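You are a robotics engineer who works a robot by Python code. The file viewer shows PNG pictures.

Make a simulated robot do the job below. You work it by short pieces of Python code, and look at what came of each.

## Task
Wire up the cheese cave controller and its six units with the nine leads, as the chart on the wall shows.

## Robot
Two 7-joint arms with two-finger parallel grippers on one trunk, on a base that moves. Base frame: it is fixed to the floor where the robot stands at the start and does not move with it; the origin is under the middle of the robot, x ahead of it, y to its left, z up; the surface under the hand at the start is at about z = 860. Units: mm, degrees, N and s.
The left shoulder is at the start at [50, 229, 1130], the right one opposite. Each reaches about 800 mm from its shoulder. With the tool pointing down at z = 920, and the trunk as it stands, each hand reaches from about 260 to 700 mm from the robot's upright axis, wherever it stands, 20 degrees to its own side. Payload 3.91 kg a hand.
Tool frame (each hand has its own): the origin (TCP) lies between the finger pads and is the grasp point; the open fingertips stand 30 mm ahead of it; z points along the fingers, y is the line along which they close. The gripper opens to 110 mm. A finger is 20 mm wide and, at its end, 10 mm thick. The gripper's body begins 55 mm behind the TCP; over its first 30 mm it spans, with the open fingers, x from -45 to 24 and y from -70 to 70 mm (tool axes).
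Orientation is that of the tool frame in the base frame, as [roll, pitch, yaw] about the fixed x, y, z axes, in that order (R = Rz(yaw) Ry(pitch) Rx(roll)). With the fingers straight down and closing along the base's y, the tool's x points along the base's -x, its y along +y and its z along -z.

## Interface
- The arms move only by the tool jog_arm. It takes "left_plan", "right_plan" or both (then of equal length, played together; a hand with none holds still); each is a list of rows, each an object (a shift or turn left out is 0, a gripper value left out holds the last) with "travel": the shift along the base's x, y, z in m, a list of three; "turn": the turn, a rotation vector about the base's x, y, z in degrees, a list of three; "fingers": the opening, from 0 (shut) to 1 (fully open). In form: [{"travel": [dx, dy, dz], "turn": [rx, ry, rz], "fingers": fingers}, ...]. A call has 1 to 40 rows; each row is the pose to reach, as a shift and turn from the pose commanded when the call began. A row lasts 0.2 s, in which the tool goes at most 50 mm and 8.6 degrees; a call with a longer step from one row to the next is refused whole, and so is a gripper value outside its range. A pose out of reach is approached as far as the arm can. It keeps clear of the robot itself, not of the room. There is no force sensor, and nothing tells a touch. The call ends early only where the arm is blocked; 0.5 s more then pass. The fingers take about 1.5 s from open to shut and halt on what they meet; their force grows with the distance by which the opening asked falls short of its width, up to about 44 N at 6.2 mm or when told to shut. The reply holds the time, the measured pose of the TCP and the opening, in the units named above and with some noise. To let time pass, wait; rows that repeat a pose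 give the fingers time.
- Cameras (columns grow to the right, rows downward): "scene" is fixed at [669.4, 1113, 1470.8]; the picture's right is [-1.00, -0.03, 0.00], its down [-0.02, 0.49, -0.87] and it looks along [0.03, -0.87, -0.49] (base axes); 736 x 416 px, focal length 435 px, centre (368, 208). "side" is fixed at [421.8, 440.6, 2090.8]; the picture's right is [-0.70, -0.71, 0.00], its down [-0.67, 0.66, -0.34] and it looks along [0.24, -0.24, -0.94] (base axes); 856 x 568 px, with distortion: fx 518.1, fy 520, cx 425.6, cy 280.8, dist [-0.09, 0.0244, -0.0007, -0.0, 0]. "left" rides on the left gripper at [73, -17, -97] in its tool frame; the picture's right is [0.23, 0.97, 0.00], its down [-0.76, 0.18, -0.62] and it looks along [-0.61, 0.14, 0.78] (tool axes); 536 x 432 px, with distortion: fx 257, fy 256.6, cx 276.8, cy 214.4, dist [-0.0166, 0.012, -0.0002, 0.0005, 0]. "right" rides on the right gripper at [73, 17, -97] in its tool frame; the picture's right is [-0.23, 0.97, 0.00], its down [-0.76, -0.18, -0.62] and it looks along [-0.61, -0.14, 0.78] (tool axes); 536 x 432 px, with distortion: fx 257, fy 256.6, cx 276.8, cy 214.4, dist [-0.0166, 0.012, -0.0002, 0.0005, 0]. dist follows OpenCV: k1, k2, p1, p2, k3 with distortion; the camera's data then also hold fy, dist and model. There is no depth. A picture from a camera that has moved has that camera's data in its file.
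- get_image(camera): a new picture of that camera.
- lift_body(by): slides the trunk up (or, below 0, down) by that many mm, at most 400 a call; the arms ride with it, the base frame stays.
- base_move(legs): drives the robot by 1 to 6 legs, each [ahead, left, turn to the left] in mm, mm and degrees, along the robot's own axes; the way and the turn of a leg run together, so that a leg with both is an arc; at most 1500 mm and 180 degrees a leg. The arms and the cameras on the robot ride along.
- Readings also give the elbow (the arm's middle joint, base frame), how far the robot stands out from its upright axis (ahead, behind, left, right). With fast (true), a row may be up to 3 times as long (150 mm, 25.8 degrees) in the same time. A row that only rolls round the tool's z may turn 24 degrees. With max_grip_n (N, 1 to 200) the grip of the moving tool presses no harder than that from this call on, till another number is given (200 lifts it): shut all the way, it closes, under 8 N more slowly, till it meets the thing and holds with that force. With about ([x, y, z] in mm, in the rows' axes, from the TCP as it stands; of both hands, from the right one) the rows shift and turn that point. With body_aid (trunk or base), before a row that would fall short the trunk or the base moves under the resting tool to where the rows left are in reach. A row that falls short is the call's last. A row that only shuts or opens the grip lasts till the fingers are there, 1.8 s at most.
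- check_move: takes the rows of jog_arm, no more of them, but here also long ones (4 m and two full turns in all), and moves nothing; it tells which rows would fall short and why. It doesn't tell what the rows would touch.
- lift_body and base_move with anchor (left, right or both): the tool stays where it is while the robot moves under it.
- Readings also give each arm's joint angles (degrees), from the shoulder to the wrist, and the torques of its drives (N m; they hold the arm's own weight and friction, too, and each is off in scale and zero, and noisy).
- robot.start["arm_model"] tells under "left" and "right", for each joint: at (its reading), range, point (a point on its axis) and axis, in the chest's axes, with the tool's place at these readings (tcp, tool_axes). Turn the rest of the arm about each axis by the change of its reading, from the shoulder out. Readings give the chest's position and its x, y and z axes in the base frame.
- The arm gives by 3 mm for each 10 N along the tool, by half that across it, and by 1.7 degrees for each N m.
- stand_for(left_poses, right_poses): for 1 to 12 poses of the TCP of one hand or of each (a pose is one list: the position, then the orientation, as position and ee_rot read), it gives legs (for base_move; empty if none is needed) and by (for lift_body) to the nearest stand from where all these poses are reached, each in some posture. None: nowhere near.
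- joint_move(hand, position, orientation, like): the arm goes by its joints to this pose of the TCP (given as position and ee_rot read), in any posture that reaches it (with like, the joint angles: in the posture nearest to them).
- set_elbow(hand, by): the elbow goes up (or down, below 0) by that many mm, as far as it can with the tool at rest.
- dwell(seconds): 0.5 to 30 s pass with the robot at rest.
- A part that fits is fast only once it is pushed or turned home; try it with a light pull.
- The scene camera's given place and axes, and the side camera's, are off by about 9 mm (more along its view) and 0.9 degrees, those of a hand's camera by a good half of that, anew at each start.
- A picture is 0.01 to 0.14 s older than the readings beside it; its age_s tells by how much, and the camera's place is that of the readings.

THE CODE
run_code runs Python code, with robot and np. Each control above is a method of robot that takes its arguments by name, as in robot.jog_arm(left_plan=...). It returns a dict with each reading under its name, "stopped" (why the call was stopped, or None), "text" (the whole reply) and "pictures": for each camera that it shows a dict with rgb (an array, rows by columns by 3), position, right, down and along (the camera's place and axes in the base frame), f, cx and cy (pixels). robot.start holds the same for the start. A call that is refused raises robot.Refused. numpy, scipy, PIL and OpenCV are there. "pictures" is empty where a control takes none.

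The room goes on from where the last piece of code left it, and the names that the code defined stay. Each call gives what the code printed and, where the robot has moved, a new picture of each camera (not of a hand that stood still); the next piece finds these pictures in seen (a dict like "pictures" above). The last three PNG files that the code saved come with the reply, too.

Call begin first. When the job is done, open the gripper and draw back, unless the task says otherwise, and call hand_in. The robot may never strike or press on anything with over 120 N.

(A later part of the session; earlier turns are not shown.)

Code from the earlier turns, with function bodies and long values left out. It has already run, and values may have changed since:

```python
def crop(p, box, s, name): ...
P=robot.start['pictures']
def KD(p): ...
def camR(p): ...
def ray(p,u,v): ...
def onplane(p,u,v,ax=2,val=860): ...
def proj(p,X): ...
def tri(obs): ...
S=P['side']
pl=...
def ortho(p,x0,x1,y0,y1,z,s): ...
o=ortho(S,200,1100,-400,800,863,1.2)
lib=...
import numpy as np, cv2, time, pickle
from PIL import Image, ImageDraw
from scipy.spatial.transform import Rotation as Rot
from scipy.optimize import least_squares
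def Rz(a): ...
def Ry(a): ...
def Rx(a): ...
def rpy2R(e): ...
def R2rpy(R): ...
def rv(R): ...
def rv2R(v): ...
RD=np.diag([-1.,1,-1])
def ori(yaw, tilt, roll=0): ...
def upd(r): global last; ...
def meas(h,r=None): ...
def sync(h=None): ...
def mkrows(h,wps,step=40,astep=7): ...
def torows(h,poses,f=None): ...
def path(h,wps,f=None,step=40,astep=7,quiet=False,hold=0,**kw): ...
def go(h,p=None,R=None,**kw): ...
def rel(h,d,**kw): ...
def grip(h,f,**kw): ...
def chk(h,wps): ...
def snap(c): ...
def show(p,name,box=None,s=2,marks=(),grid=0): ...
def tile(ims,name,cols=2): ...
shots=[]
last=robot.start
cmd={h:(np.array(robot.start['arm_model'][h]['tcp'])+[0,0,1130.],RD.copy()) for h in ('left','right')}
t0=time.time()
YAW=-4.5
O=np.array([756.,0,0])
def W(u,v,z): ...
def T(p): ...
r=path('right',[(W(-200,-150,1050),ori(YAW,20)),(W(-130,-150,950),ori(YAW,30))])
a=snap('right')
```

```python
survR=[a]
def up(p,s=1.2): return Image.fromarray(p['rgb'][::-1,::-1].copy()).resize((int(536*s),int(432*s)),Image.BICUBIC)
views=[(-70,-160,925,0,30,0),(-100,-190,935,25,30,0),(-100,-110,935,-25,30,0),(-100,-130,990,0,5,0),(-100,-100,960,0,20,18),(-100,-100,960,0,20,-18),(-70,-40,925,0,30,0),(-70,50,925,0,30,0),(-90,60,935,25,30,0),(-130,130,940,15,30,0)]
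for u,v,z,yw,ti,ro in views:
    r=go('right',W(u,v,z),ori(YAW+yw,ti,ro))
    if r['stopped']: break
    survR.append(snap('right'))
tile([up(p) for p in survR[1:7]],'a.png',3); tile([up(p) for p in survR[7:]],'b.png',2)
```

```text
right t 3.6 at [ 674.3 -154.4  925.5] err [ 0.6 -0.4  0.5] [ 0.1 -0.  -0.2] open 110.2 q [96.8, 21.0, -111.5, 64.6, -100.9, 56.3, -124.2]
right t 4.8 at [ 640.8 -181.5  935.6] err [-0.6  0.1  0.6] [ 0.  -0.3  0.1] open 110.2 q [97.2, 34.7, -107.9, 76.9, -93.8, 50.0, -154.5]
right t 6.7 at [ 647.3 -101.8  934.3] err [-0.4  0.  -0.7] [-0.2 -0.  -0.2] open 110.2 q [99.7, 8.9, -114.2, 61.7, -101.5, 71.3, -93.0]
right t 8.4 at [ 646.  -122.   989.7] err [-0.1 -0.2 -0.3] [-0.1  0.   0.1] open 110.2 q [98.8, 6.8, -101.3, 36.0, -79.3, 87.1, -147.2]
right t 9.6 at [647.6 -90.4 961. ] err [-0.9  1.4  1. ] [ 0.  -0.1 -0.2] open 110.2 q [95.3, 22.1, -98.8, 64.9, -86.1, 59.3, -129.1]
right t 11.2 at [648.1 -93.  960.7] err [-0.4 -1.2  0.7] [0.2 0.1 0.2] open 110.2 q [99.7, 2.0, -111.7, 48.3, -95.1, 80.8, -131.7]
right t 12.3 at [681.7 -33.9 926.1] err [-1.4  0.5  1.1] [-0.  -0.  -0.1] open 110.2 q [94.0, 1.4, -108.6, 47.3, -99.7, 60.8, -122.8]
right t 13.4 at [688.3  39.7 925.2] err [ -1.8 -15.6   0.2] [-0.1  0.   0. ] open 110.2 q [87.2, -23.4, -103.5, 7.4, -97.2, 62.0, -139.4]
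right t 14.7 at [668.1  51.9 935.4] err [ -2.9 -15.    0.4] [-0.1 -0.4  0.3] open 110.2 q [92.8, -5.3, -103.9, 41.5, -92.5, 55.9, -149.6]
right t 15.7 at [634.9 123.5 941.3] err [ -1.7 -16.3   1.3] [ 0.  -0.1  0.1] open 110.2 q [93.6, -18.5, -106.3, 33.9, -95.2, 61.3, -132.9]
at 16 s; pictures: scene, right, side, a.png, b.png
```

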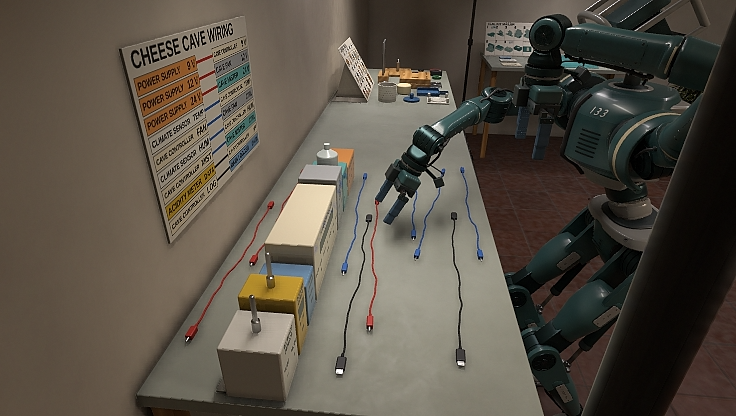

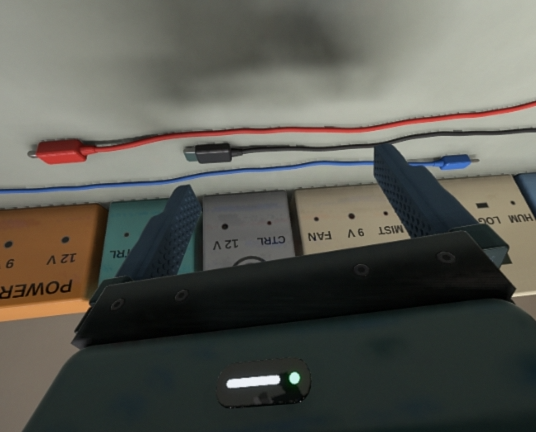

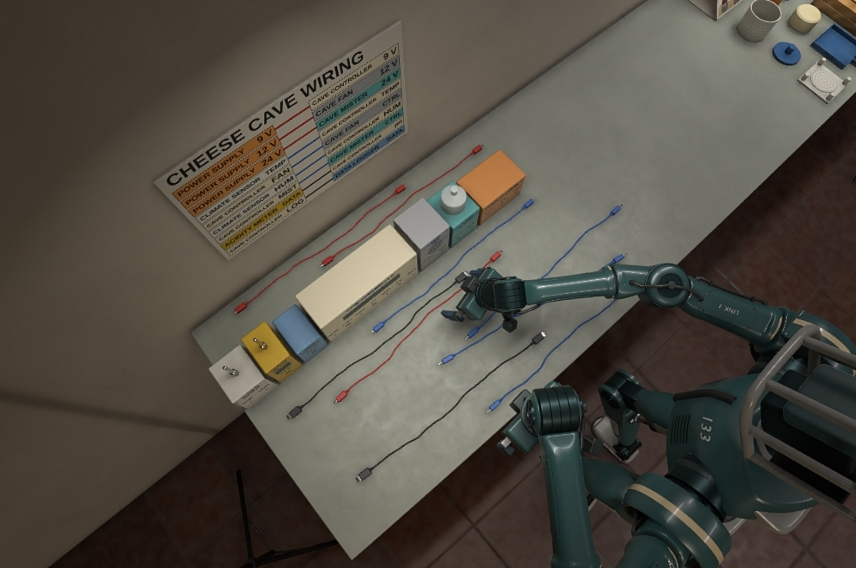

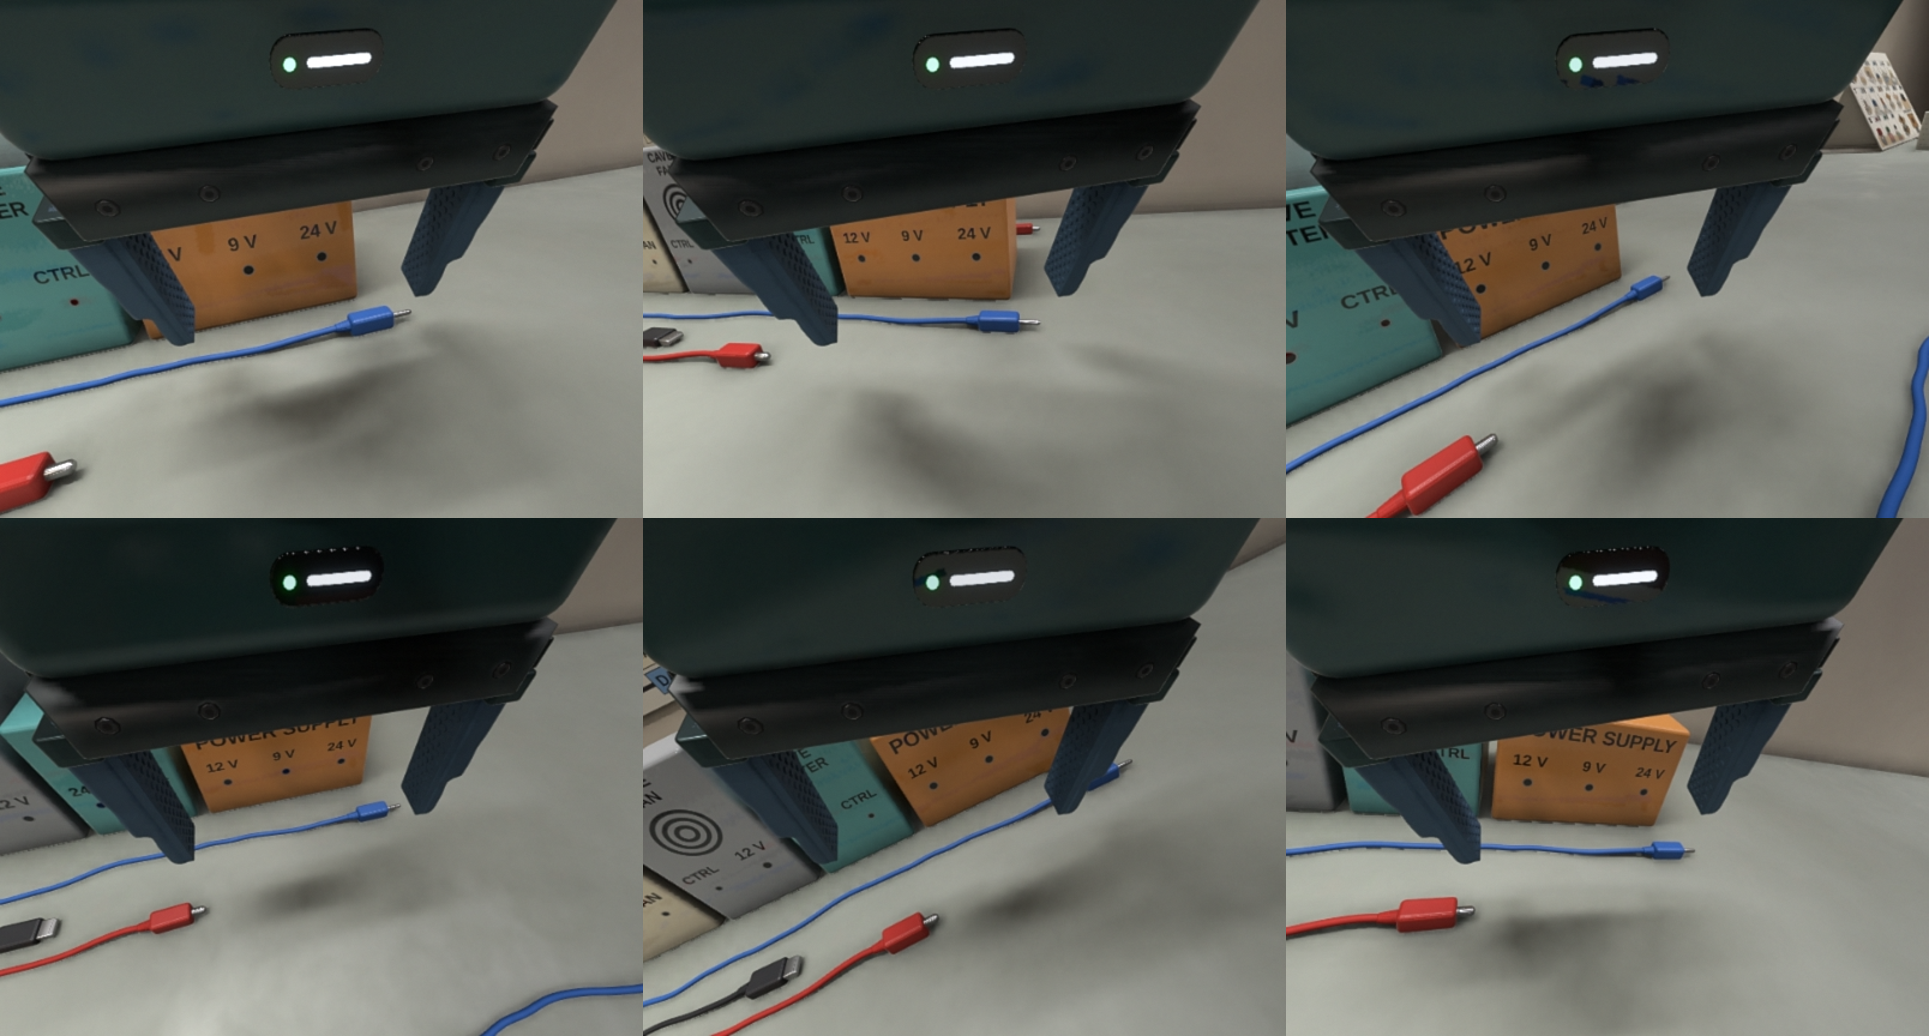

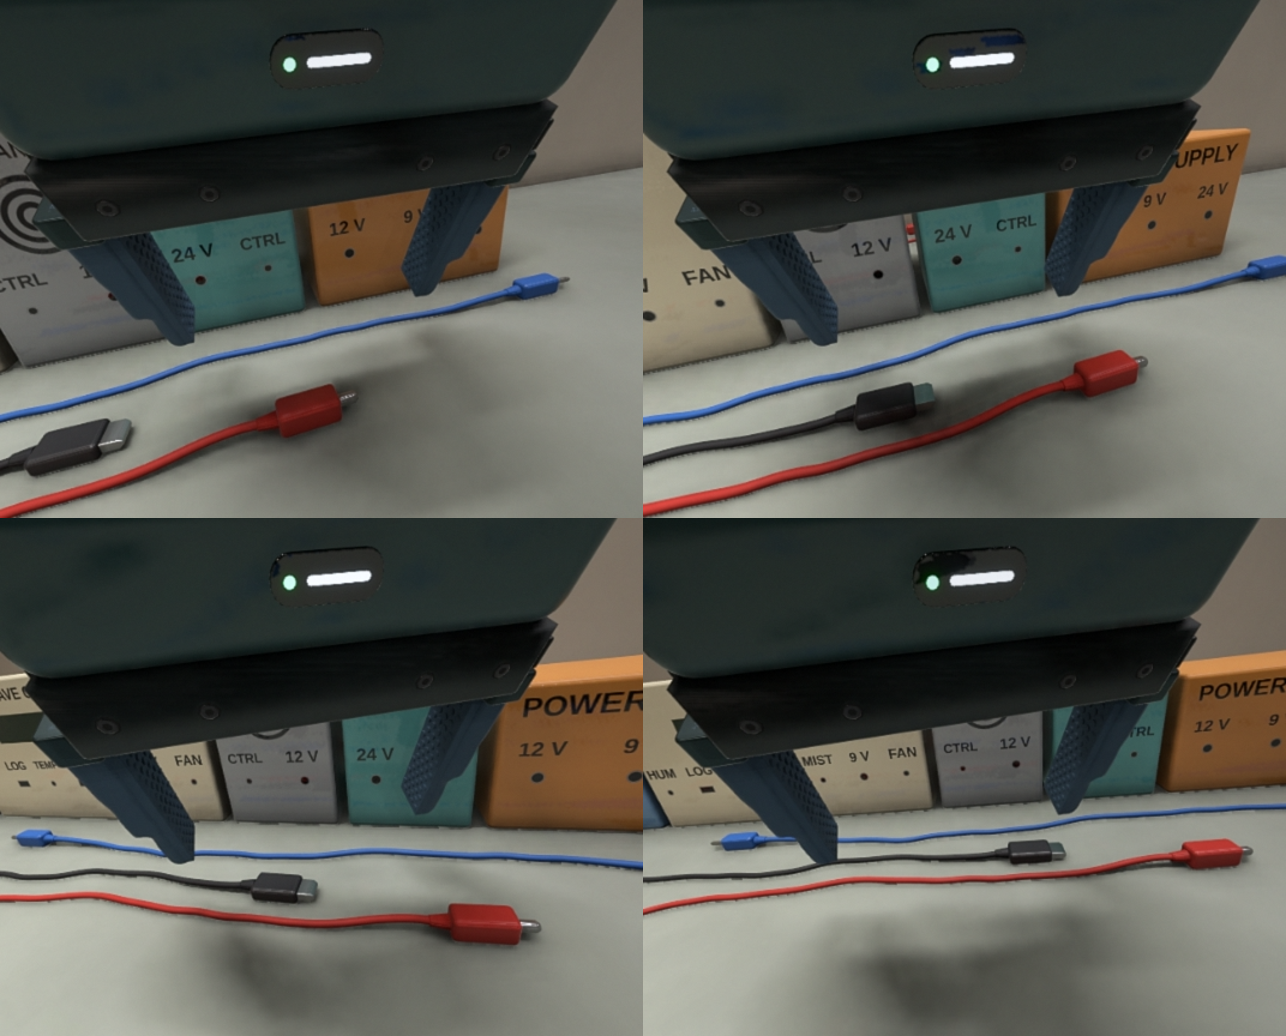

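```python
print(last['text'][:300])
cmd['right']=(cmd['right'][0]+np.array([-1.7,-15.8,0.3]),cmd['right'][1])
def blob(p,u,v,r=6,it=3):
    a=p['rgb'].astype(float)
    H,Wd=a.shape[:2]
    for _ in range(it):
        ui,vi=int(round(u)),int(round(v))
        if ui<r+1 or vi<r+1 or ui>=Wd-r-1 or vi>=H-r-1: return None
        pa=a[vi-r:vi+r+1,ui-r:ui+r+1]; yy,xx=np.mgrid[vi-r:vi+r+1,ui-r:ui+r+1]
        d=np.hypot(xx-u,yy-v); ring=(d>r-1.5)&(d<r+.5)
        g=pa.mean(2); bg=np.median(g[ring]); w=np.clip((bg-g)/bg,0,None)*(d<r)
        mx=w.max()
        if mx<0.15: return None
        w=np.clip((w-0.25*mx)/(0.45*mx),0,1)
        u,v=(w*xx).sum()/w.sum(),(w*yy).sum()/w.sum()
    return u,v,w.sum(),g[ring].std()/bg,mx
p0,pL=survR[0],survR[-1]
X12=tri([(p0,363,200),(pL,65,240)]); X9=tri([(p0,314.5,209),(pL,9,244)]); XF=tri([(p0,531,169),(pL,225,226)])
print(T(X12),T(X9),T(XF))
def onface(p,u,v,u0=0):
    o,d=ray(p,u,v); n=Rz(YAW)[:,0]; return o+d*((O-o)@n+u0)/(d@n)
u0=T(X12)[0]
SK={'PS24':onface(p0,268,218,u0),'PS9':X9,'PS12':X12,'Mi24':onface(p0,470,181,u0)}
for k,uv in dict(MiC=(126,235),Fa12=(225,226),FaC=(269,223),cFAN=(316,219),c9=(351,216),cMIST=(386,213),cLOG=(482,205),cHUM=(512,202)).items(): SK[k]=onface(pL,*uv,u0)
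for k in SK: print(k,T(SK[k]))
tile([show(p,None,(0,130,536,290),1.8,marks=[tuple(proj(p,X)[0]) for X in SK.values()]) for p in survR],'a.png',2)
```

```text
t: 15.7
left_position: [355.7, 275.4, 1184.3]
left_ee_rot: [180.0, 0.0, 179.9]
left_opening: 110.0
left_joint angles: [-13.1, 132.0, 40.1, 106.2, -44.7, 95.7, -141.4]
left_joint torques: [7.64, 5.39, 5.07, -3.36, 0.02, -0.05, 0.02]
left_elbow: [113.8, 449.5, 1332.0]
right_position: [634.9, 123.5, 94
[ 10.62 -81.27 895.54] [  10.7  -131.05  895.2 ] [ 12.38  74.17 894.45]
PS24 [  10.62 -181.22  897.01]
PS9 [  10.7  -131.05  895.2 ]
PS12 [ 10.62 -81.27 895.54]
Mi24 [ 10.62  19.74 897.1 ]
MiC [ 10.62 -24.21 894.79]
Fa12 [ 10.62  74.29 893.97]
FaC [ 10.62 120.24 894.72]
cFAN [ 10.62 171.13 894.66]
c9 [ 10.62 210.37 894.59]
cMIST [ 10.62 250.88 894.53]
cLOG [ 10.62 368.64 894.63]
cHUM [ 10.62 407.57 894.03]
at 16 s; pictures: a.png
```

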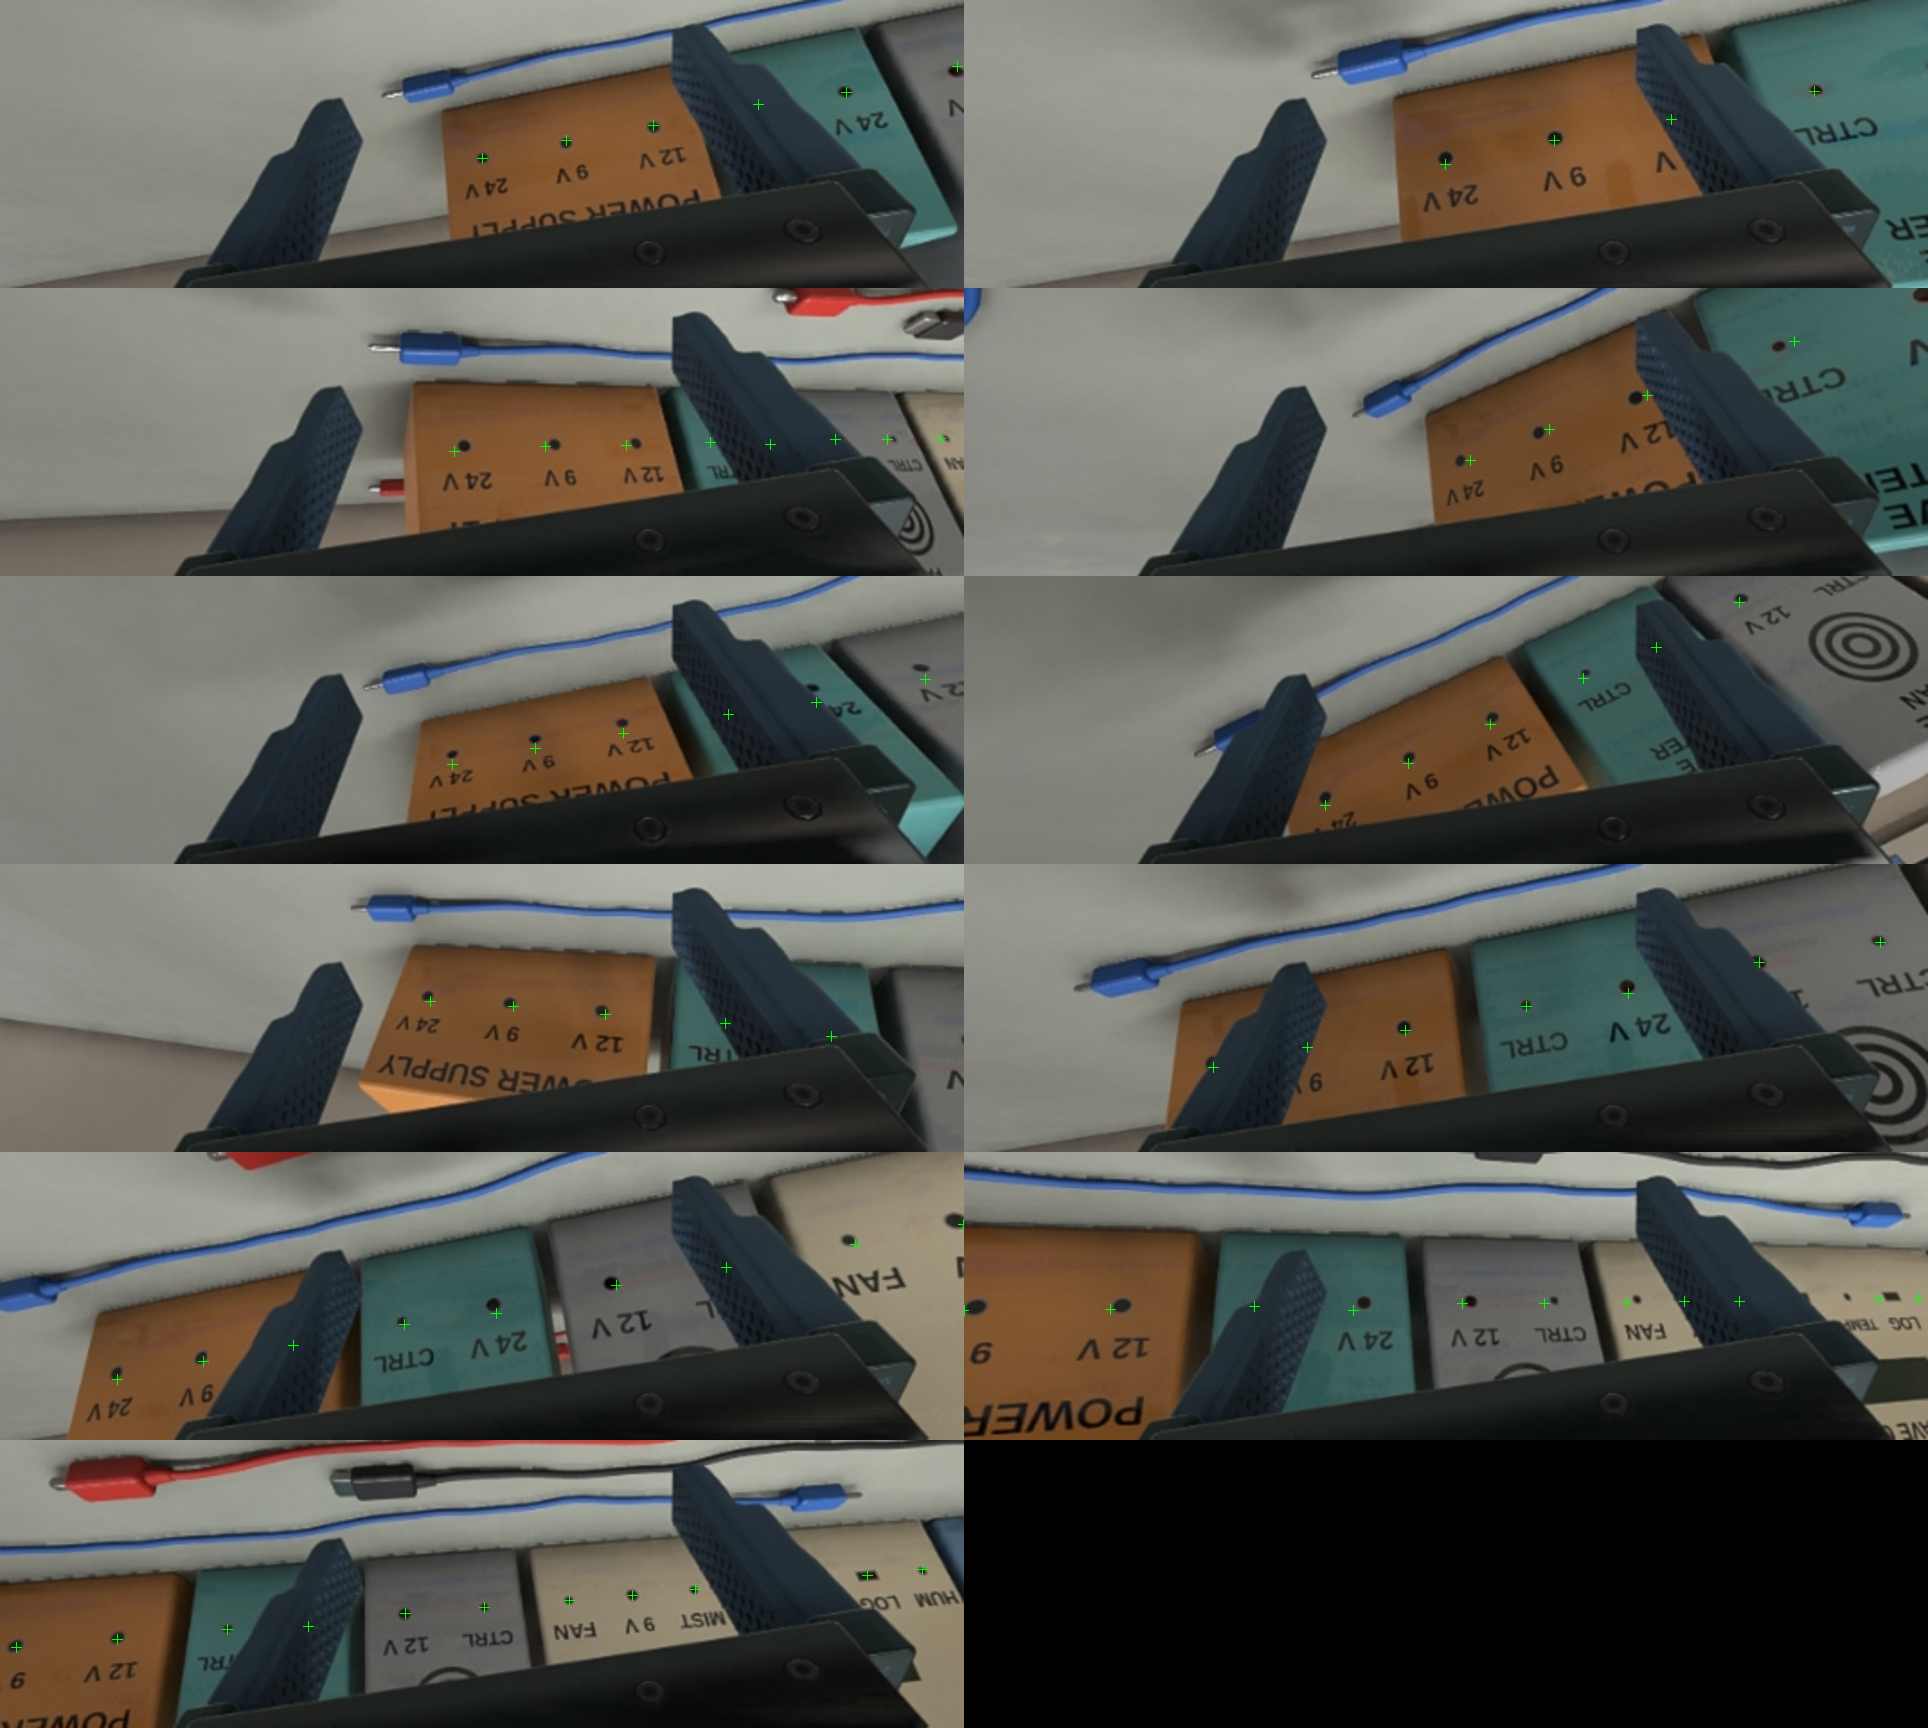

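```python
for p in survR:
    s=''
    for k in ('meas','cmd'):
        t,R=p[k]; s+=f" {k} {(p['position']-t)@R} {rv(R.T@camR(p))}"
    print(s)
print(last['text'])
```

```text
meas [ 72.88  17.71 -96.68] [-27.44 -34.4   98.79] cmd [ 73.02  18.05 -96.31] [-27.5  -34.68  98.88]
 meas [ 75.13  17.62 -97.16] [-27.42 -34.4   98.7 ] cmd [ 74.22  17.71 -97.24] [-27.32 -34.53  98.92]
 meas [ 73.13  18.16 -97.2 ] [-27.27 -34.57  98.86] cmd [ 73.86  18.21 -97.6 ] [-27.58 -34.72  98.65]
 meas [ 73.46  17.72 -98.59] [-27.39 -34.52  98.75] cmd [ 74.24  18.08 -97.94] [-27.29 -34.83  98.73]
 meas [ 73.35  17.42 -97.8 ] [-27.49 -34.37  98.72] cmd [ 73.49  17.2  -97.48] [-27.45 -34.41  98.6 ]
 meas [ 74.13  16.74 -97.3 ] [-27.47 -34.52  98.72] cmd [ 75.11  18.57 -97.9 ] [-27.57 -34.71  98.8 ]
 meas [ 72.37  18.53 -98.  ] [-27.35 -34.56  98.93] cmd [ 72.55  16.55 -98.48] [-27.54 -34.29  98.84]
 meas [ 74.17  16.03 -96.63] [-27.5  -34.61  98.7 ] cmd [ 74.82  16.6  -98.27] [-27.45 -34.68  98.76]
 meas [ 73.4   17.03 -95.99] [-27.35 -34.57  98.69] cmd [ 73.85   1.26 -96.45] [-27.34 -34.59  98.59]
 meas [ 73.48  16.84 -97.23] [-27.35 -34.52  98.77] cmd [  80.8     3.35 -101.15] [-27.68 -34.63  98.3 ]
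 meas [ 73.41  17.79 -97.57] [-27.27 -34.46  98.74] cmd [  76.98    1.88 -100.91] [-27.41 -34.46  98.66]
t: 15.7
left_position: [355.7, 275.4, 1184.3]
left_ee_rot: [180.0, 0.0, 179.9]
left_opening: 110.0
left_joint angles: [-13.1, 132.0, 40.1, 106.2, -44.7, 95.7, -141.4]
left_joint torques: [7.64, 5.39, 5.07, -3.36, 0.02, -0.05, 0.02]
left_elbow: [113.8, 449.5, 1332.0]
right_position: [634.9, 123.5, 941.3]
right_ee_rot: [-180.0, 30.1, -169.4]
right_opening: 110.2
right_joint angles: [93.6, -18.5, -106.3, 33.9, -95.2, 61.3, -132.9]
right_joint torques: [10.48, 0.47, 2.83, -1.67, -0.27, -0.33, -0.04]
right_elbow: [339.1, -114.0, 1132.4]
right joints allow a turn about the tool's z of: [300.0, -40.0]
trunk travel left (down, up): [-345.0, 158.0]
robot x, y, heading: [1.2, 1.9, -0.2]
stands out: [669.0, 295.0, 525.0, 295.0]
chest position: [0.2, -0.0, 1123.1]
chest axes: [[1.0, -0.0001, 0.0], [0.0001, 1.0, 0.0002], [0.0, -0.0002, 1.0]]
at 16 s; pictures: none, as the robot has not moved
```

```python
NOM={}
Rs=Rot.from_matrix([p['meas'][1].T@camR(p) for p in survR]).mean().as_matrix()
ts=np.mean([(p['position']-p['meas'][0])@p['meas'][1] for p in survR],0)
NOM['right']=(ts,Rs); print(ts,Rs.T)
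M=np.diag([1,-1,1.]); 
NOM['left']=(M@ts, M@Rs@np.diag([-1,1,1.])); print(NOM['left'][1].T)
def toolpose(p):
    t,R=p['meas']; tn,Rn=NOM[p['cam']]
    R2=camR(p)@Rn.T; Rm=rv2R(rv(R2@R.T)/2)@R
    t2=p['position']-Rm@tn
    return (t+t2)/2,Rm
MNT={h:NOM[h] for h in NOM}
def camat(p,pose=None,mnt=None):
    t,R=pose or p.get('pose') or toolpose(p); tn,Rn=mnt or MNT[p['cam']]
    q=dict(p); Rc=R@Rn; q.update(position=t+R@tn,right=Rc[:,0],down=Rc[:,1],along=Rc[:,2]); return q
def fproj(Xc):
    x=Xc[...,0]/Xc[...,2];y=Xc[...,1]/Xc[...,2];r2=x*x+y*y
    k=1-0.0166*r2+0.012*r2*r2;p1,p2=-0.0002,0.0005
    return np.stack([257*(x*k+2*p1*x*y+p2*(r2+2*x*x))+276.8,256.6*(y*k+p1*(r2+2*y*y)+2*p2*x*y)+214.4],-1)
# gripper mask (open), right camera
mask={}
m=np.zeros((432,536),np.uint8)
cv2.fillPoly(m,[np.array([(0,432),(70,345),(90,285),(115,272),(150,215),(178,184),(192,184),(203,207),(180,272),(400,238),(374,180),(373,145),(392,143),(418,166),(470,224),(492,224),(536,290),(536,432)])],1)
mask['right']=cv2.dilate(m,np.ones((9,9),np.uint8))
def detect(views,SK,search=8):
    obs=[]
    for i,p in enumerate(views):
        q=camat(p)
        for k,X in SK.items():
            u,v=proj(q,X)[0]
            if not(10<u<526 and 10<v<420): continue
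            dist=(X-q['position'])@q['along']
            if dist<30: continue
            rad=(8 if k in('cLOG','cpH','Log','Acid') else 3.3)*257/dist
            g=cv2.GaussianBlur(p['rgb'].mean(2),(0,0),1.2)
            ui,vi=int(round(u)),int(round(v)); s=search
            pa=g[max(vi-s,0):vi+s+1,max(ui-s,0):ui+s+1]; j=np.unravel_index(pa.argmin(),pa.shape)
            b=blob(p,max(ui-s,0)+j[1],max(vi-s,0)+j[0],int(rad*1.2+3))
            if b is None or mask[p['cam']][int(b[1]),int(b[0])] or mask[p['cam']][vi,ui] or b[3]>0.08: continue
            obs.append((i,k,b[0],b[1],b[2]))
    return obs
def BA(views,obs,SK,sp=0.4,sa=0.1,spx=0.25):
    cams=sorted({p['cam'] for p in views}); ks=[k for k in SK if any(o[1]==k for o in obs)]
    tp=[toolpose(p) for p in views]; nc=len(cams);nk=len(ks)
    oi=np.array([o[0] for o in obs]); ok=np.array([ks.index(o[1]) for o in obs]); uv=np.array([o[2:4] for o in obs])
    X0=np.array([SK[k] for k in ks]); ci=np.array([cams.index(p['cam']) for p in views])
    t0=np.array([t for t,R in tp]);R0=np.array([R for t,R in tp])
    def un(x):
        c=x[:6*nc].reshape(nc,6); X=X0+x[6*nc:6*nc+3*nk].reshape(nk,3); d=x[6*nc+3*nk:].reshape(-1,6)
        mt=np.array([NOM[h][0] for h in cams])+c[:,:3]; mR=Rot.from_rotvec(np.radians(c[:,3:])).as_matrix()@np.array([NOM[h][1] for h in cams])
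        t=t0+d[:,:3]; R=Rot.from_rotvec(np.radians(d[:,3:])).as_matrix()@R0
        return c,X,d,mt,mR,t,R
    def res(x):
        c,X,d,mt,mR,t,R=un(x)
        ct=t+np.einsum('nij,nj->ni',R,mt[ci]); cR=R@mR[ci]
        Xc=np.einsum('nji,nj->ni',cR[oi],X[ok]-ct[oi])
        return np.r_[((fproj(Xc)-uv)/spx).ravel(),(d/np.r_[[sp]*3,[sa]*3]).ravel(),(c/np.r_[[4]*3,[.5]*3]).ravel(),(X-X0).ravel()/20]
    s=least_squares(res,np.zeros(6*nc+3*nk+6*len(views)),loss='soft_l1',f_scale=2)
    c,X,d,mt,mR,t,R=un(s.x); e=s.fun[:2*len(obs)].reshape(-1,2)*spx
    sd=np.sqrt(np.diag(np.linalg.inv(s.jac.T@s.jac)))
    for j,h in enumerate(cams): MNT[h]=(mt[j],mR[j]); print(h,'mount delta',c[j],'sd',sd[6*j:6*j+6])
    for j,k in enumerate(ks): SK[k]=X[j]; print(k,T(X[j]),'sd',sd[6*nc+3*j:6*nc+3*j+3],'n',(ok==j).sum())
    for j,p in enumerate(views): p['pose']=(t[j],R[j])
    print('rms px',np.sqrt((e**2).mean()),'max',np.abs(e).max(),'pose rms',np.sqrt((d**2).mean(0)))
    return e
obs=detect(survR,SK,7); e=BA(survR,obs,SK)
obs=detect(survR,SK,2); e=BA(survR,obs,SK)
for p in survR: print(p['pose'][0]-p['cmd'][0], rv(p['pose'][1]@p['cmd'][1].T))
```

```text
[ 73.54  17.42 -97.29] [[-0.23  0.97 -0.  ]
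 [-0.76 -0.18 -0.62]
 [-0.61 -0.14  0.78]]
[[ 0.23  0.97  0.  ]
 [-0.76  0.18 -0.62]
 [-0.61  0.14  0.78]]
right mount delta [  6.55  -2.4  -11.57  -0.32   0.31  -0.55] sd [0.93 0.8  0.98 0.11 0.17 0.12]
PS24 [  -1.01 -181.13  900.45] sd [0.7  0.75 0.96] n 8
PS9 [  -1.77 -131.03  900.53] sd [0.65 0.77 0.94] n 8
PS12 [ -2.64 -81.01 900.72] sd [0.66 0.77 0.94] n 8
Mi24 [ -4.55  19.47 900.96] sd [0.95 0.78 0.99] n 4
MiC [ -3.58 -24.26 900.72] sd [0.75 0.77 0.94] n 6
Fa12 [ -5.54  71.92 901.03] sd [0.97 0.8  0.94] n 5
FaC [ -6.35 117.34 901.14] sd [1.12 0.84 1.  ] n 5
cFAN [ -7.32 167.04 901.26] sd [1.34 0.92 1.06] n 4
c9 [  9.46 213.19 894.83] sd [17.83  6.35  6.65] n 1
cLOG [-14.34 354.47 903.29] sd [3.1  2.78 1.49] n 2
cHUM [  3.16 414.37 896.41] sd [13.71 14.46  4.94] n 1
rms px 0.0855144693135161 max 0.39037801608481004 pose rms [0.28 0.22 0.44 0.06 0.05 0.11]
right mount delta [  6.66  -2.48 -11.76  -0.34   0.31  -0.58] sd [0.92 0.79 0.97 0.11 0.16 0.12]
PS24 [  -1.09 -181.08  900.53] sd [0.69 0.75 0.96] n 8
PS9 [  -1.9  -130.96  900.62] sd [0.64 0.77 0.94] n 8
PS12 [ -2.81 -80.94 900.82] sd [0.65 0.77 0.94] n 8
Mi24 [ -4.85  19.51 901.11] sd [0.94 0.78 0.98] n 4
MiC [ -3.82 -24.19 900.85] sd [0.74 0.77 0.94] n 6
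Fa12 [ -5.88  71.94 901.2 ] sd [0.96 0.79 0.94] n 5
FaC [ -6.77 117.31 901.32] sd [1.11 0.83 0.99] n 5
cFAN [ -7.8  166.94 901.48] sd [1.29 0.9  1.04] n 5
c9 [  9.44 213.27 894.86] sd [17.82  6.35  6.65] n 1
cLOG [-15.48 353.49 903.75] sd [3.02 2.7  1.47] n 2
cHUM [  2.99 414.52 896.47] sd [13.4  14.14  4.84] n 1
rms px 0.08681098704842602 max 0.4142642483215013 pose rms [0.27 0.21 0.44 0.07 0.05 0.1 ]
[ 0.31  0.29 -0.99] [ 0.02 -0.08 -0.13]
[-0.24 -0.05  0.08] [ 0.08  0.01 -0.15]
[-0.48  0.35  1.1 ] [ 0.05 -0.34  0.11]
[-0.24  0.3   0.03] [-0.22 -0.03 -0.17]
[-0.41 -0.47 -0.07] [-0.04  0.04  0.08]
[-0.81  1.12  0.64] [-0.16 -0.15 -0.1 ]
[ 0.11 -0.23  0.95] [0.19 0.07 0.2 ]
[-1.24 -0.45  0.86] [-0.06 -0.08 -0.1 ]
[ -1.7  -15.85   0.59] [-0.11 -0.04  0.04]
[ -2.38 -15.54   0.38] [-0.01 -0.39  0.03]
[ -1.96 -15.88   0.93] [-0.02  0.02  0.12]
at 16 s; pictures: none, as the robot has not moved
```

```python
def tproj(h,X,mnt=None):
    t,R=mnt or MNT[h]; return fproj((np.atleast_2d(np.array(X,float))-t)@R)
def tray(h,u,v):
    t,R=MNT[h]; p=dict(f=257,fy=256.6,cx=276.8,cy=214.4,dist=[-0.0166,0.012,-0.0002,0.0005,0],position=t,right=R[:,0],down=R[:,1],along=R[:,2]); return ray(p,u,v)
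C=[(x,y,30) for x in(-10,10) for y in (-65,-55,55,65)]+[(x,y,z) for x in (-10,10) for y in(-55,55) for z in (0,-30)]
p=survR[4]
mk=[tuple(q) for q in tproj('right',C)]+[tuple(q)+((255,0,0),) for q in tproj('right',C,NOM['right'])]
tile([show(p,None,(100,160,240,290),6,mk,10),show(p,None,(350,120,490,250),6,mk,10)],'a.png',2)
```

```text
at 16 s; pictures: a.png
```

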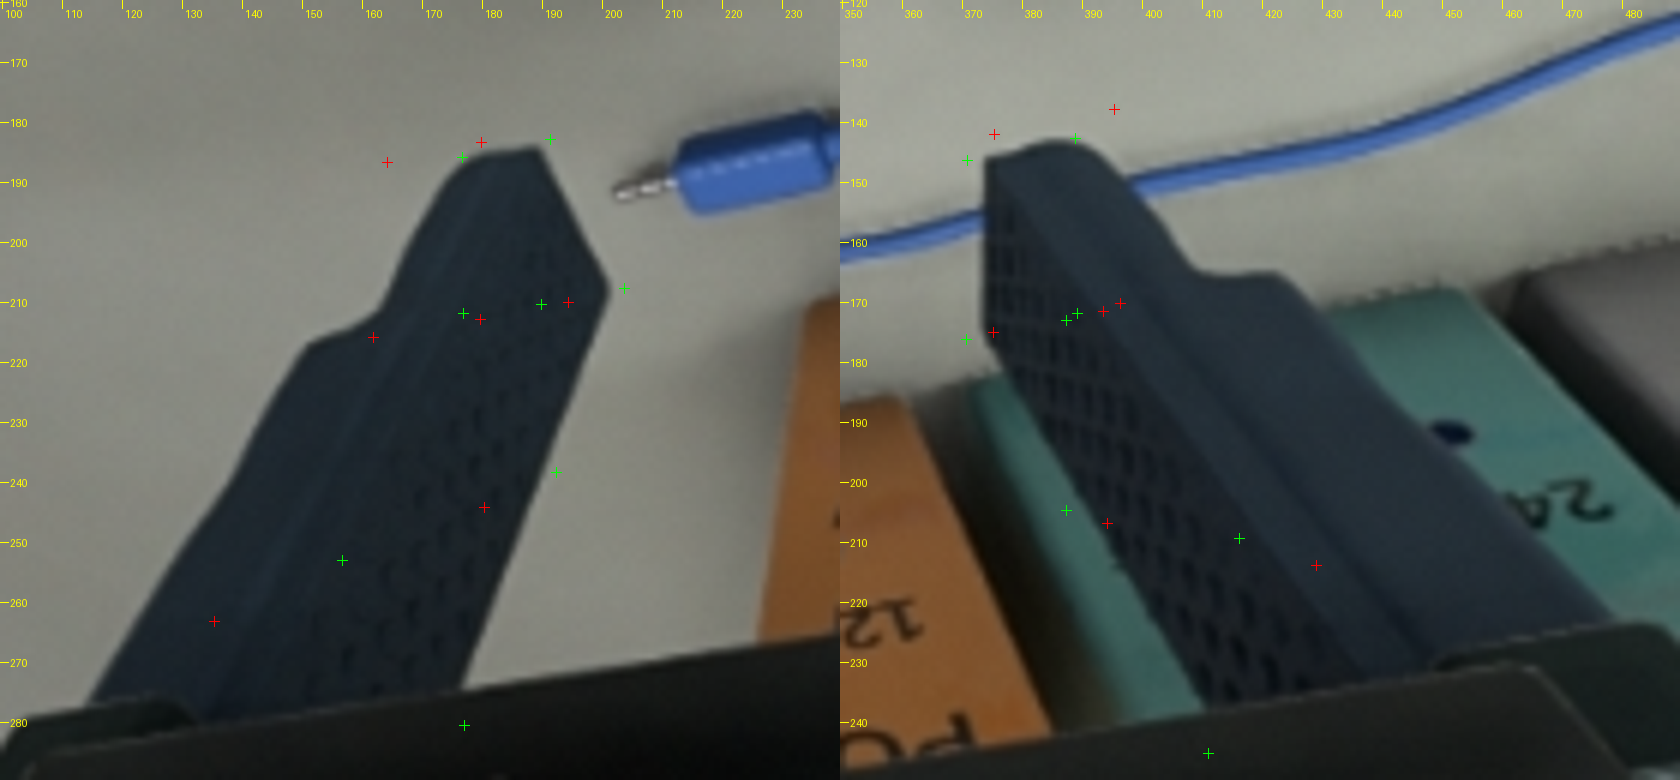

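```python
L=P['left']; 
show(L,'a.png',(0,0,536,220),3,grid=20)
print('leg top?',onplane(L,30,8,2,800),onplane(L,160,18,2,0),onplane(L,355,92,2,800),onplane(L,400,122,2,800))
Sc=P['scene']
for n,uv,y in [('chest',(563,150),0),('waist',(588,200),0),('kneeL',(522,335),120),('kneeR',(506,277),-120)]: print(n,onplane(Sc,*uv,1,y))
print('edge',onplane(Sc,541,415,2,860),onplane(Sc,446,72,2,860),onplane(Sc,480,200,2,860))
show(seen['side'],'b.png',(330,250,856,568),3,grid=20)
```

```text
leg top? [362.68 -92.81 800.  ] [ 408.75 -189.58    0.  ] [359.55 417.5  800.  ] [388.84 520.95 800.  ]
chest [ 181.74    0.   1039.04]
waist [ 78.97   0.   888.62]
kneeL [228.26 120.   479.57]
kneeR [ 224.38 -120.    515.38]
edge [414.45 669.74 860.  ] [  251.59 -1846.51   860.  ] [372.58 -44.1  860.  ]
at 16 s; pictures: a.png, b.png
```

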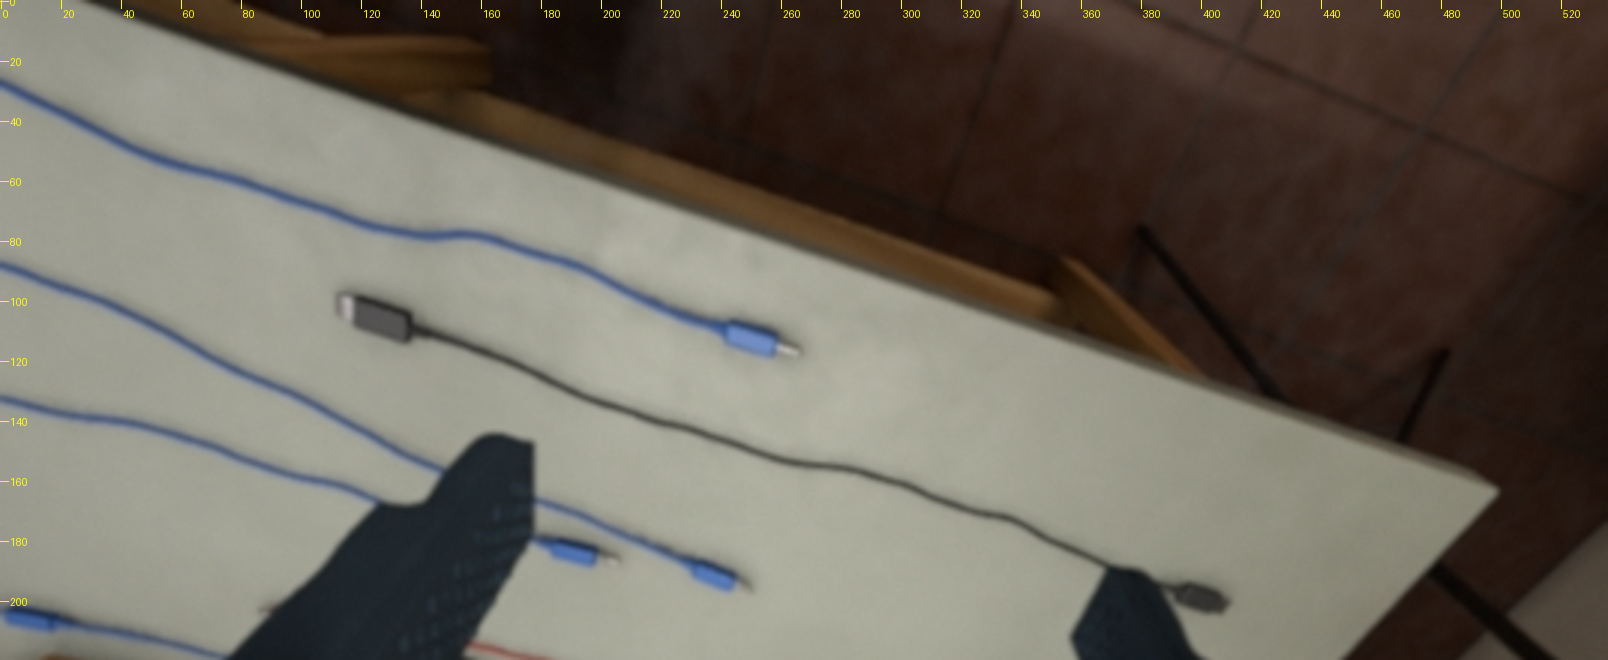

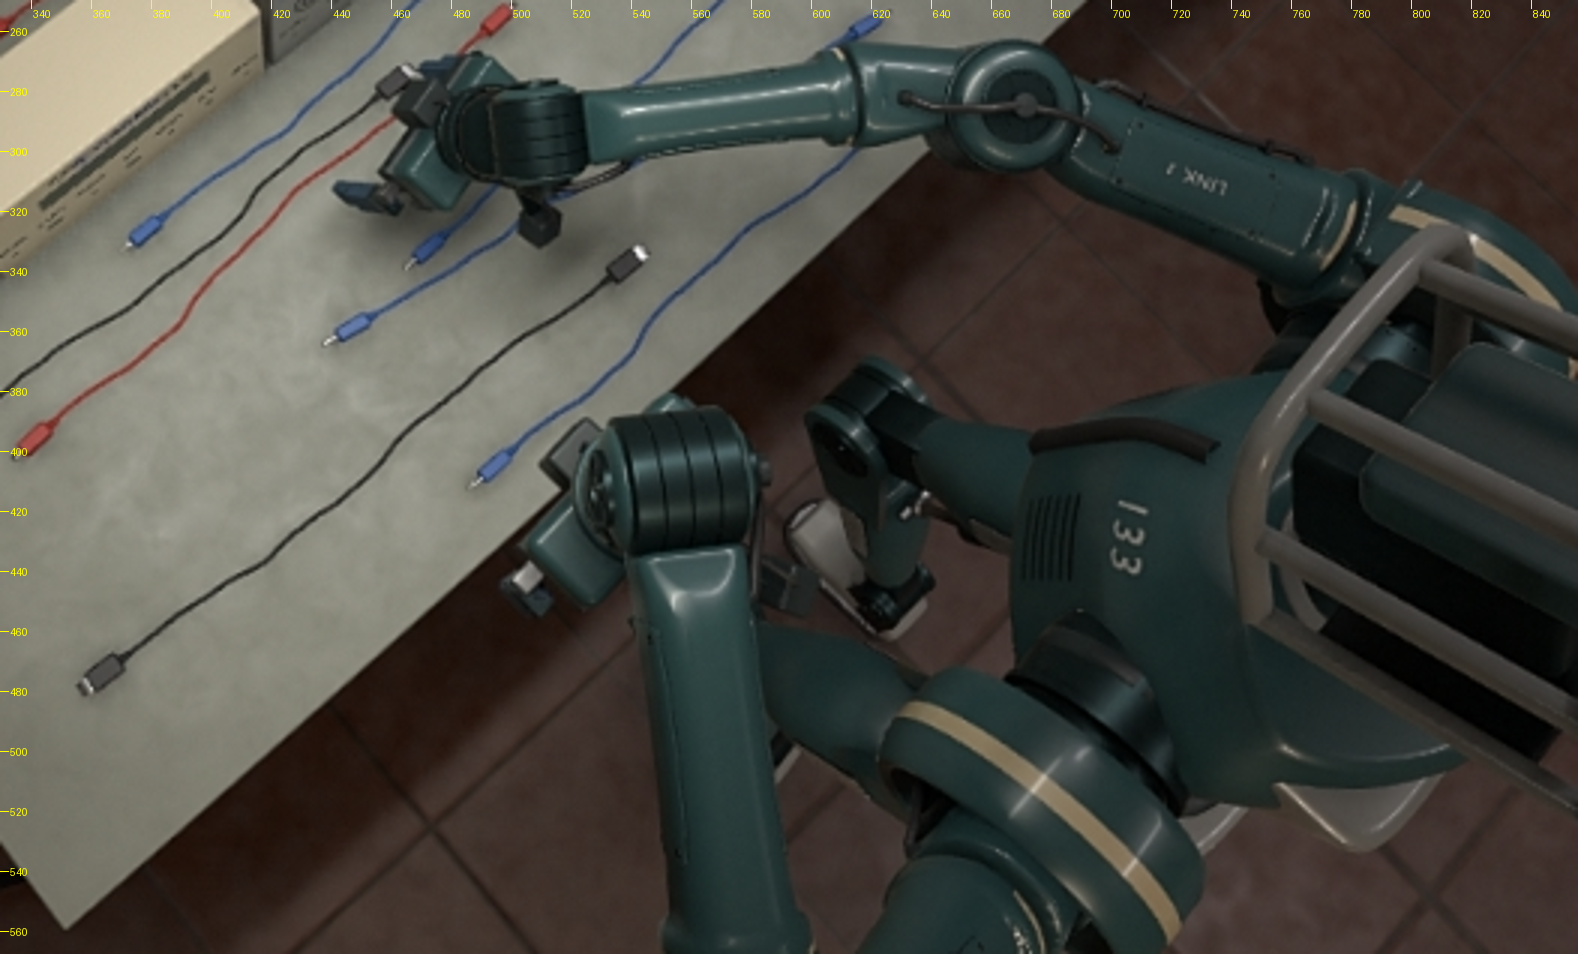

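```python
STD=('t:','left_','right_','trunk travel','robot x','stands out','chest ','left joints allow','right joints allow')
def extra(r):
    s=[l for l in r['text'].split('\n') if l.strip() and not l.startswith(STD)]
    if s: print('   >>',' | '.join(s))
    return s
def path(h,wps,f=None,step=40,astep=7,quiet=False,hold=0,**kw):
    poses=mkrows(h,wps,step,astep); poses+= [poses[-1]]*hold
    while poses:
        ch,poses=poses[:40],poses[40:]
        r=upd(robot.jog_arm(**{h+'_plan':torows(h,ch,f)},**kw))
        cmd[h]=ch[-1]; s=extra(r)
        p,R=meas(h); e=p-cmd[h][0]; ea=rv(R@cmd[h][1].T)
        if r['stopped'] or any('short' in l for l in s):
            print('STOPPED/SHORT',r['stopped'],h,T(p),'err',e,ea,r[h+'_joint angles']); sync(h); raise RuntimeError('stopped')
    if not quiet or np.linalg.norm(e)>3: print(h,'t',r['t'],'T',T(p).round(1),'err',e.round(1),ea.round(1),'open',r[h+'_opening'],'q',np.round(r[h+'_joint angles']).astype(int))
    return r
def path2(wl,wr,f=None,step=40,astep=7,**kw):
    # both hands together, waypoint by waypoint
    cur={h:cmd[h] for h in cmd}; ps={'left':[],'right':[]}
    for a,b in zip(wl,wr):
        tg={}; n=1
        for h,(p,R) in (('left',a),('right',b)):
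            p=cur[h][0] if p is None else np.array(p,float); R=cur[h][1] if R is None else R
            w=rv(R@cur[h][1].T); tg[h]=(p,R,w); n=int(max(n,np.ceil(np.linalg.norm(p-cur[h][0])/step),np.ceil(np.linalg.norm(w)/astep)))
        for h in tg:
            p,R,w=tg[h]
            ps[h]+=[(cur[h][0]+(p-cur[h][0])*i/n,rv2R(w*i/n)@cur[h][1]) for i in range(1,n+1)]; cur[h]=(p,R)
    for k in range(0,len(ps['left']),40):
        r=upd(robot.jog_arm(left_plan=torows('left',ps['left'][k:k+40],f),right_plan=torows('right',ps['right'][k:k+40],f),**kw))
        for h in ps: cmd[h]=ps[h][k:k+40][-1]
        s=extra(r)
        if r['stopped'] or any('short' in l for l in s):
            print('STOPPED/SHORT',r['stopped'],[(T(meas(h)[0]),meas(h)[0]-cmd[h][0],r[h+'_joint angles']) for h in ps]); sync(); raise RuntimeError('stopped')
    for h in ps:
        p,R=meas(h); print(h,'t',r['t'],'T',T(p).round(1),'err',(p-cmd[h][0]).round(1),rv(R@cmd[h][1].T).round(1),'open',r[h+'_opening'],'q',np.round(r[h+'_joint angles']).astype(int))
    return r
YAW=-3.4; O=np.array([752.,0,0])
def baseT():
    x,y,hd=last['robot x, y, heading']; return np.r_[T([x,y,0])[:2],hd-YAW]
def drive(u,v,hd=0,**kw):
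    x,y,h0=last['robot x, y, heading']; d=Rz(-h0)@(W(u,v,0)-[x,y,0]); dh=hd+YAW-h0
    legs=[[float(d[0]),float(d[1]),0.]] if abs(dh)<1 else [[0.,0.,float(dh)],[float(c) for c in (Rz(-dh)@d)[:2]]+[0.]]
    r=upd(robot.base_move(legs=legs,**kw)); extra(r); sync(); print('base',baseT(),r['stopped'],'chest z',r['chest position'][2]); return r
print(baseT(),[ (k,T(SK[k]).round(1)) for k in ('PS24','PS12','Fa12','cFAN')])
path('right',[(W(-200,60,1020),ori(YAW,25)),(W(-300,-250,1050),ori(YAW,25))])
chk('left',[(W(-300,200,1050),ori(YAW,25))])
path('left',[(W(-300,200,1050),ori(YAW,25))])
print(last['text'])
```

```text
[-749.59  -42.63    3.2 ] [('PS24', array([  -0.6, -180.8,  900.5])), ('PS12', array([ -0.4, -80.6, 900.8])), ('Fa12', array([ -0.5,  72.3, 901.2])), ('cFAN', array([ -0.6, 167.3, 901.5]))]
right t 18.9 T [-300.5 -248.8 1050.4] err [-0.4  1.3  0.4] [ 0.3 -0.1  0.1] open 110.2 q [ 121   59 -106  124  -94   81 -112]
every row is in reach
left t 20.6 T [-300.1  200.8 1050.6] err [-0.1  0.8  0.6] [ 0.1 -0.  -0.1] open 110.0 q [ -33  136   40  118  -80   55 -122]
t: 20.6
left_position: [464.3, 218.2, 1050.6]
left_ee_rot: [179.9, 25.0, 176.5]
left_opening: 110.0
left_joint angles: [-33.2, 136.2, 39.6, 118.2, -79.7, 55.4, -122.2]
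left_joint torques: [11.19, 3.99, 5.58, -2.58, -0.32, -0.27, 0.05]
left_elbow: [188.5, 431.8, 1312.4]
right_position: [437.2, -230.4, 1050.3]
right_ee_rot: [179.7, 25.1, 176.6]
right_opening: 110.2
right_joint angles: [121.0, 59.0, -105.6, 124.0, -93.9, 80.7, -111.9]
right_joint torques: [6.16, -2.05, 4.59, -1.77, -0.37, -0.14, 0.0]
right_elbow: [203.1, -486.6, 1211.4]
left joints allow a turn about the tool's z of: [50.0, -300.0]
trunk travel left (down, up): [-345.0, 158.0]
robot x, y, heading: [1.2, 1.9, -0.2]
stands out: [489.0, 295.0, 507.0, 549.0]
chest position: [-0.2, 0.1, 1125.7]
chest axes: [[1.0, 0.0, -0.0001], [0.0, 1.0, -0.0001], [0.0001, 0.0001, 1.0]]
at 21 s; pictures: scene, right, left, side
```

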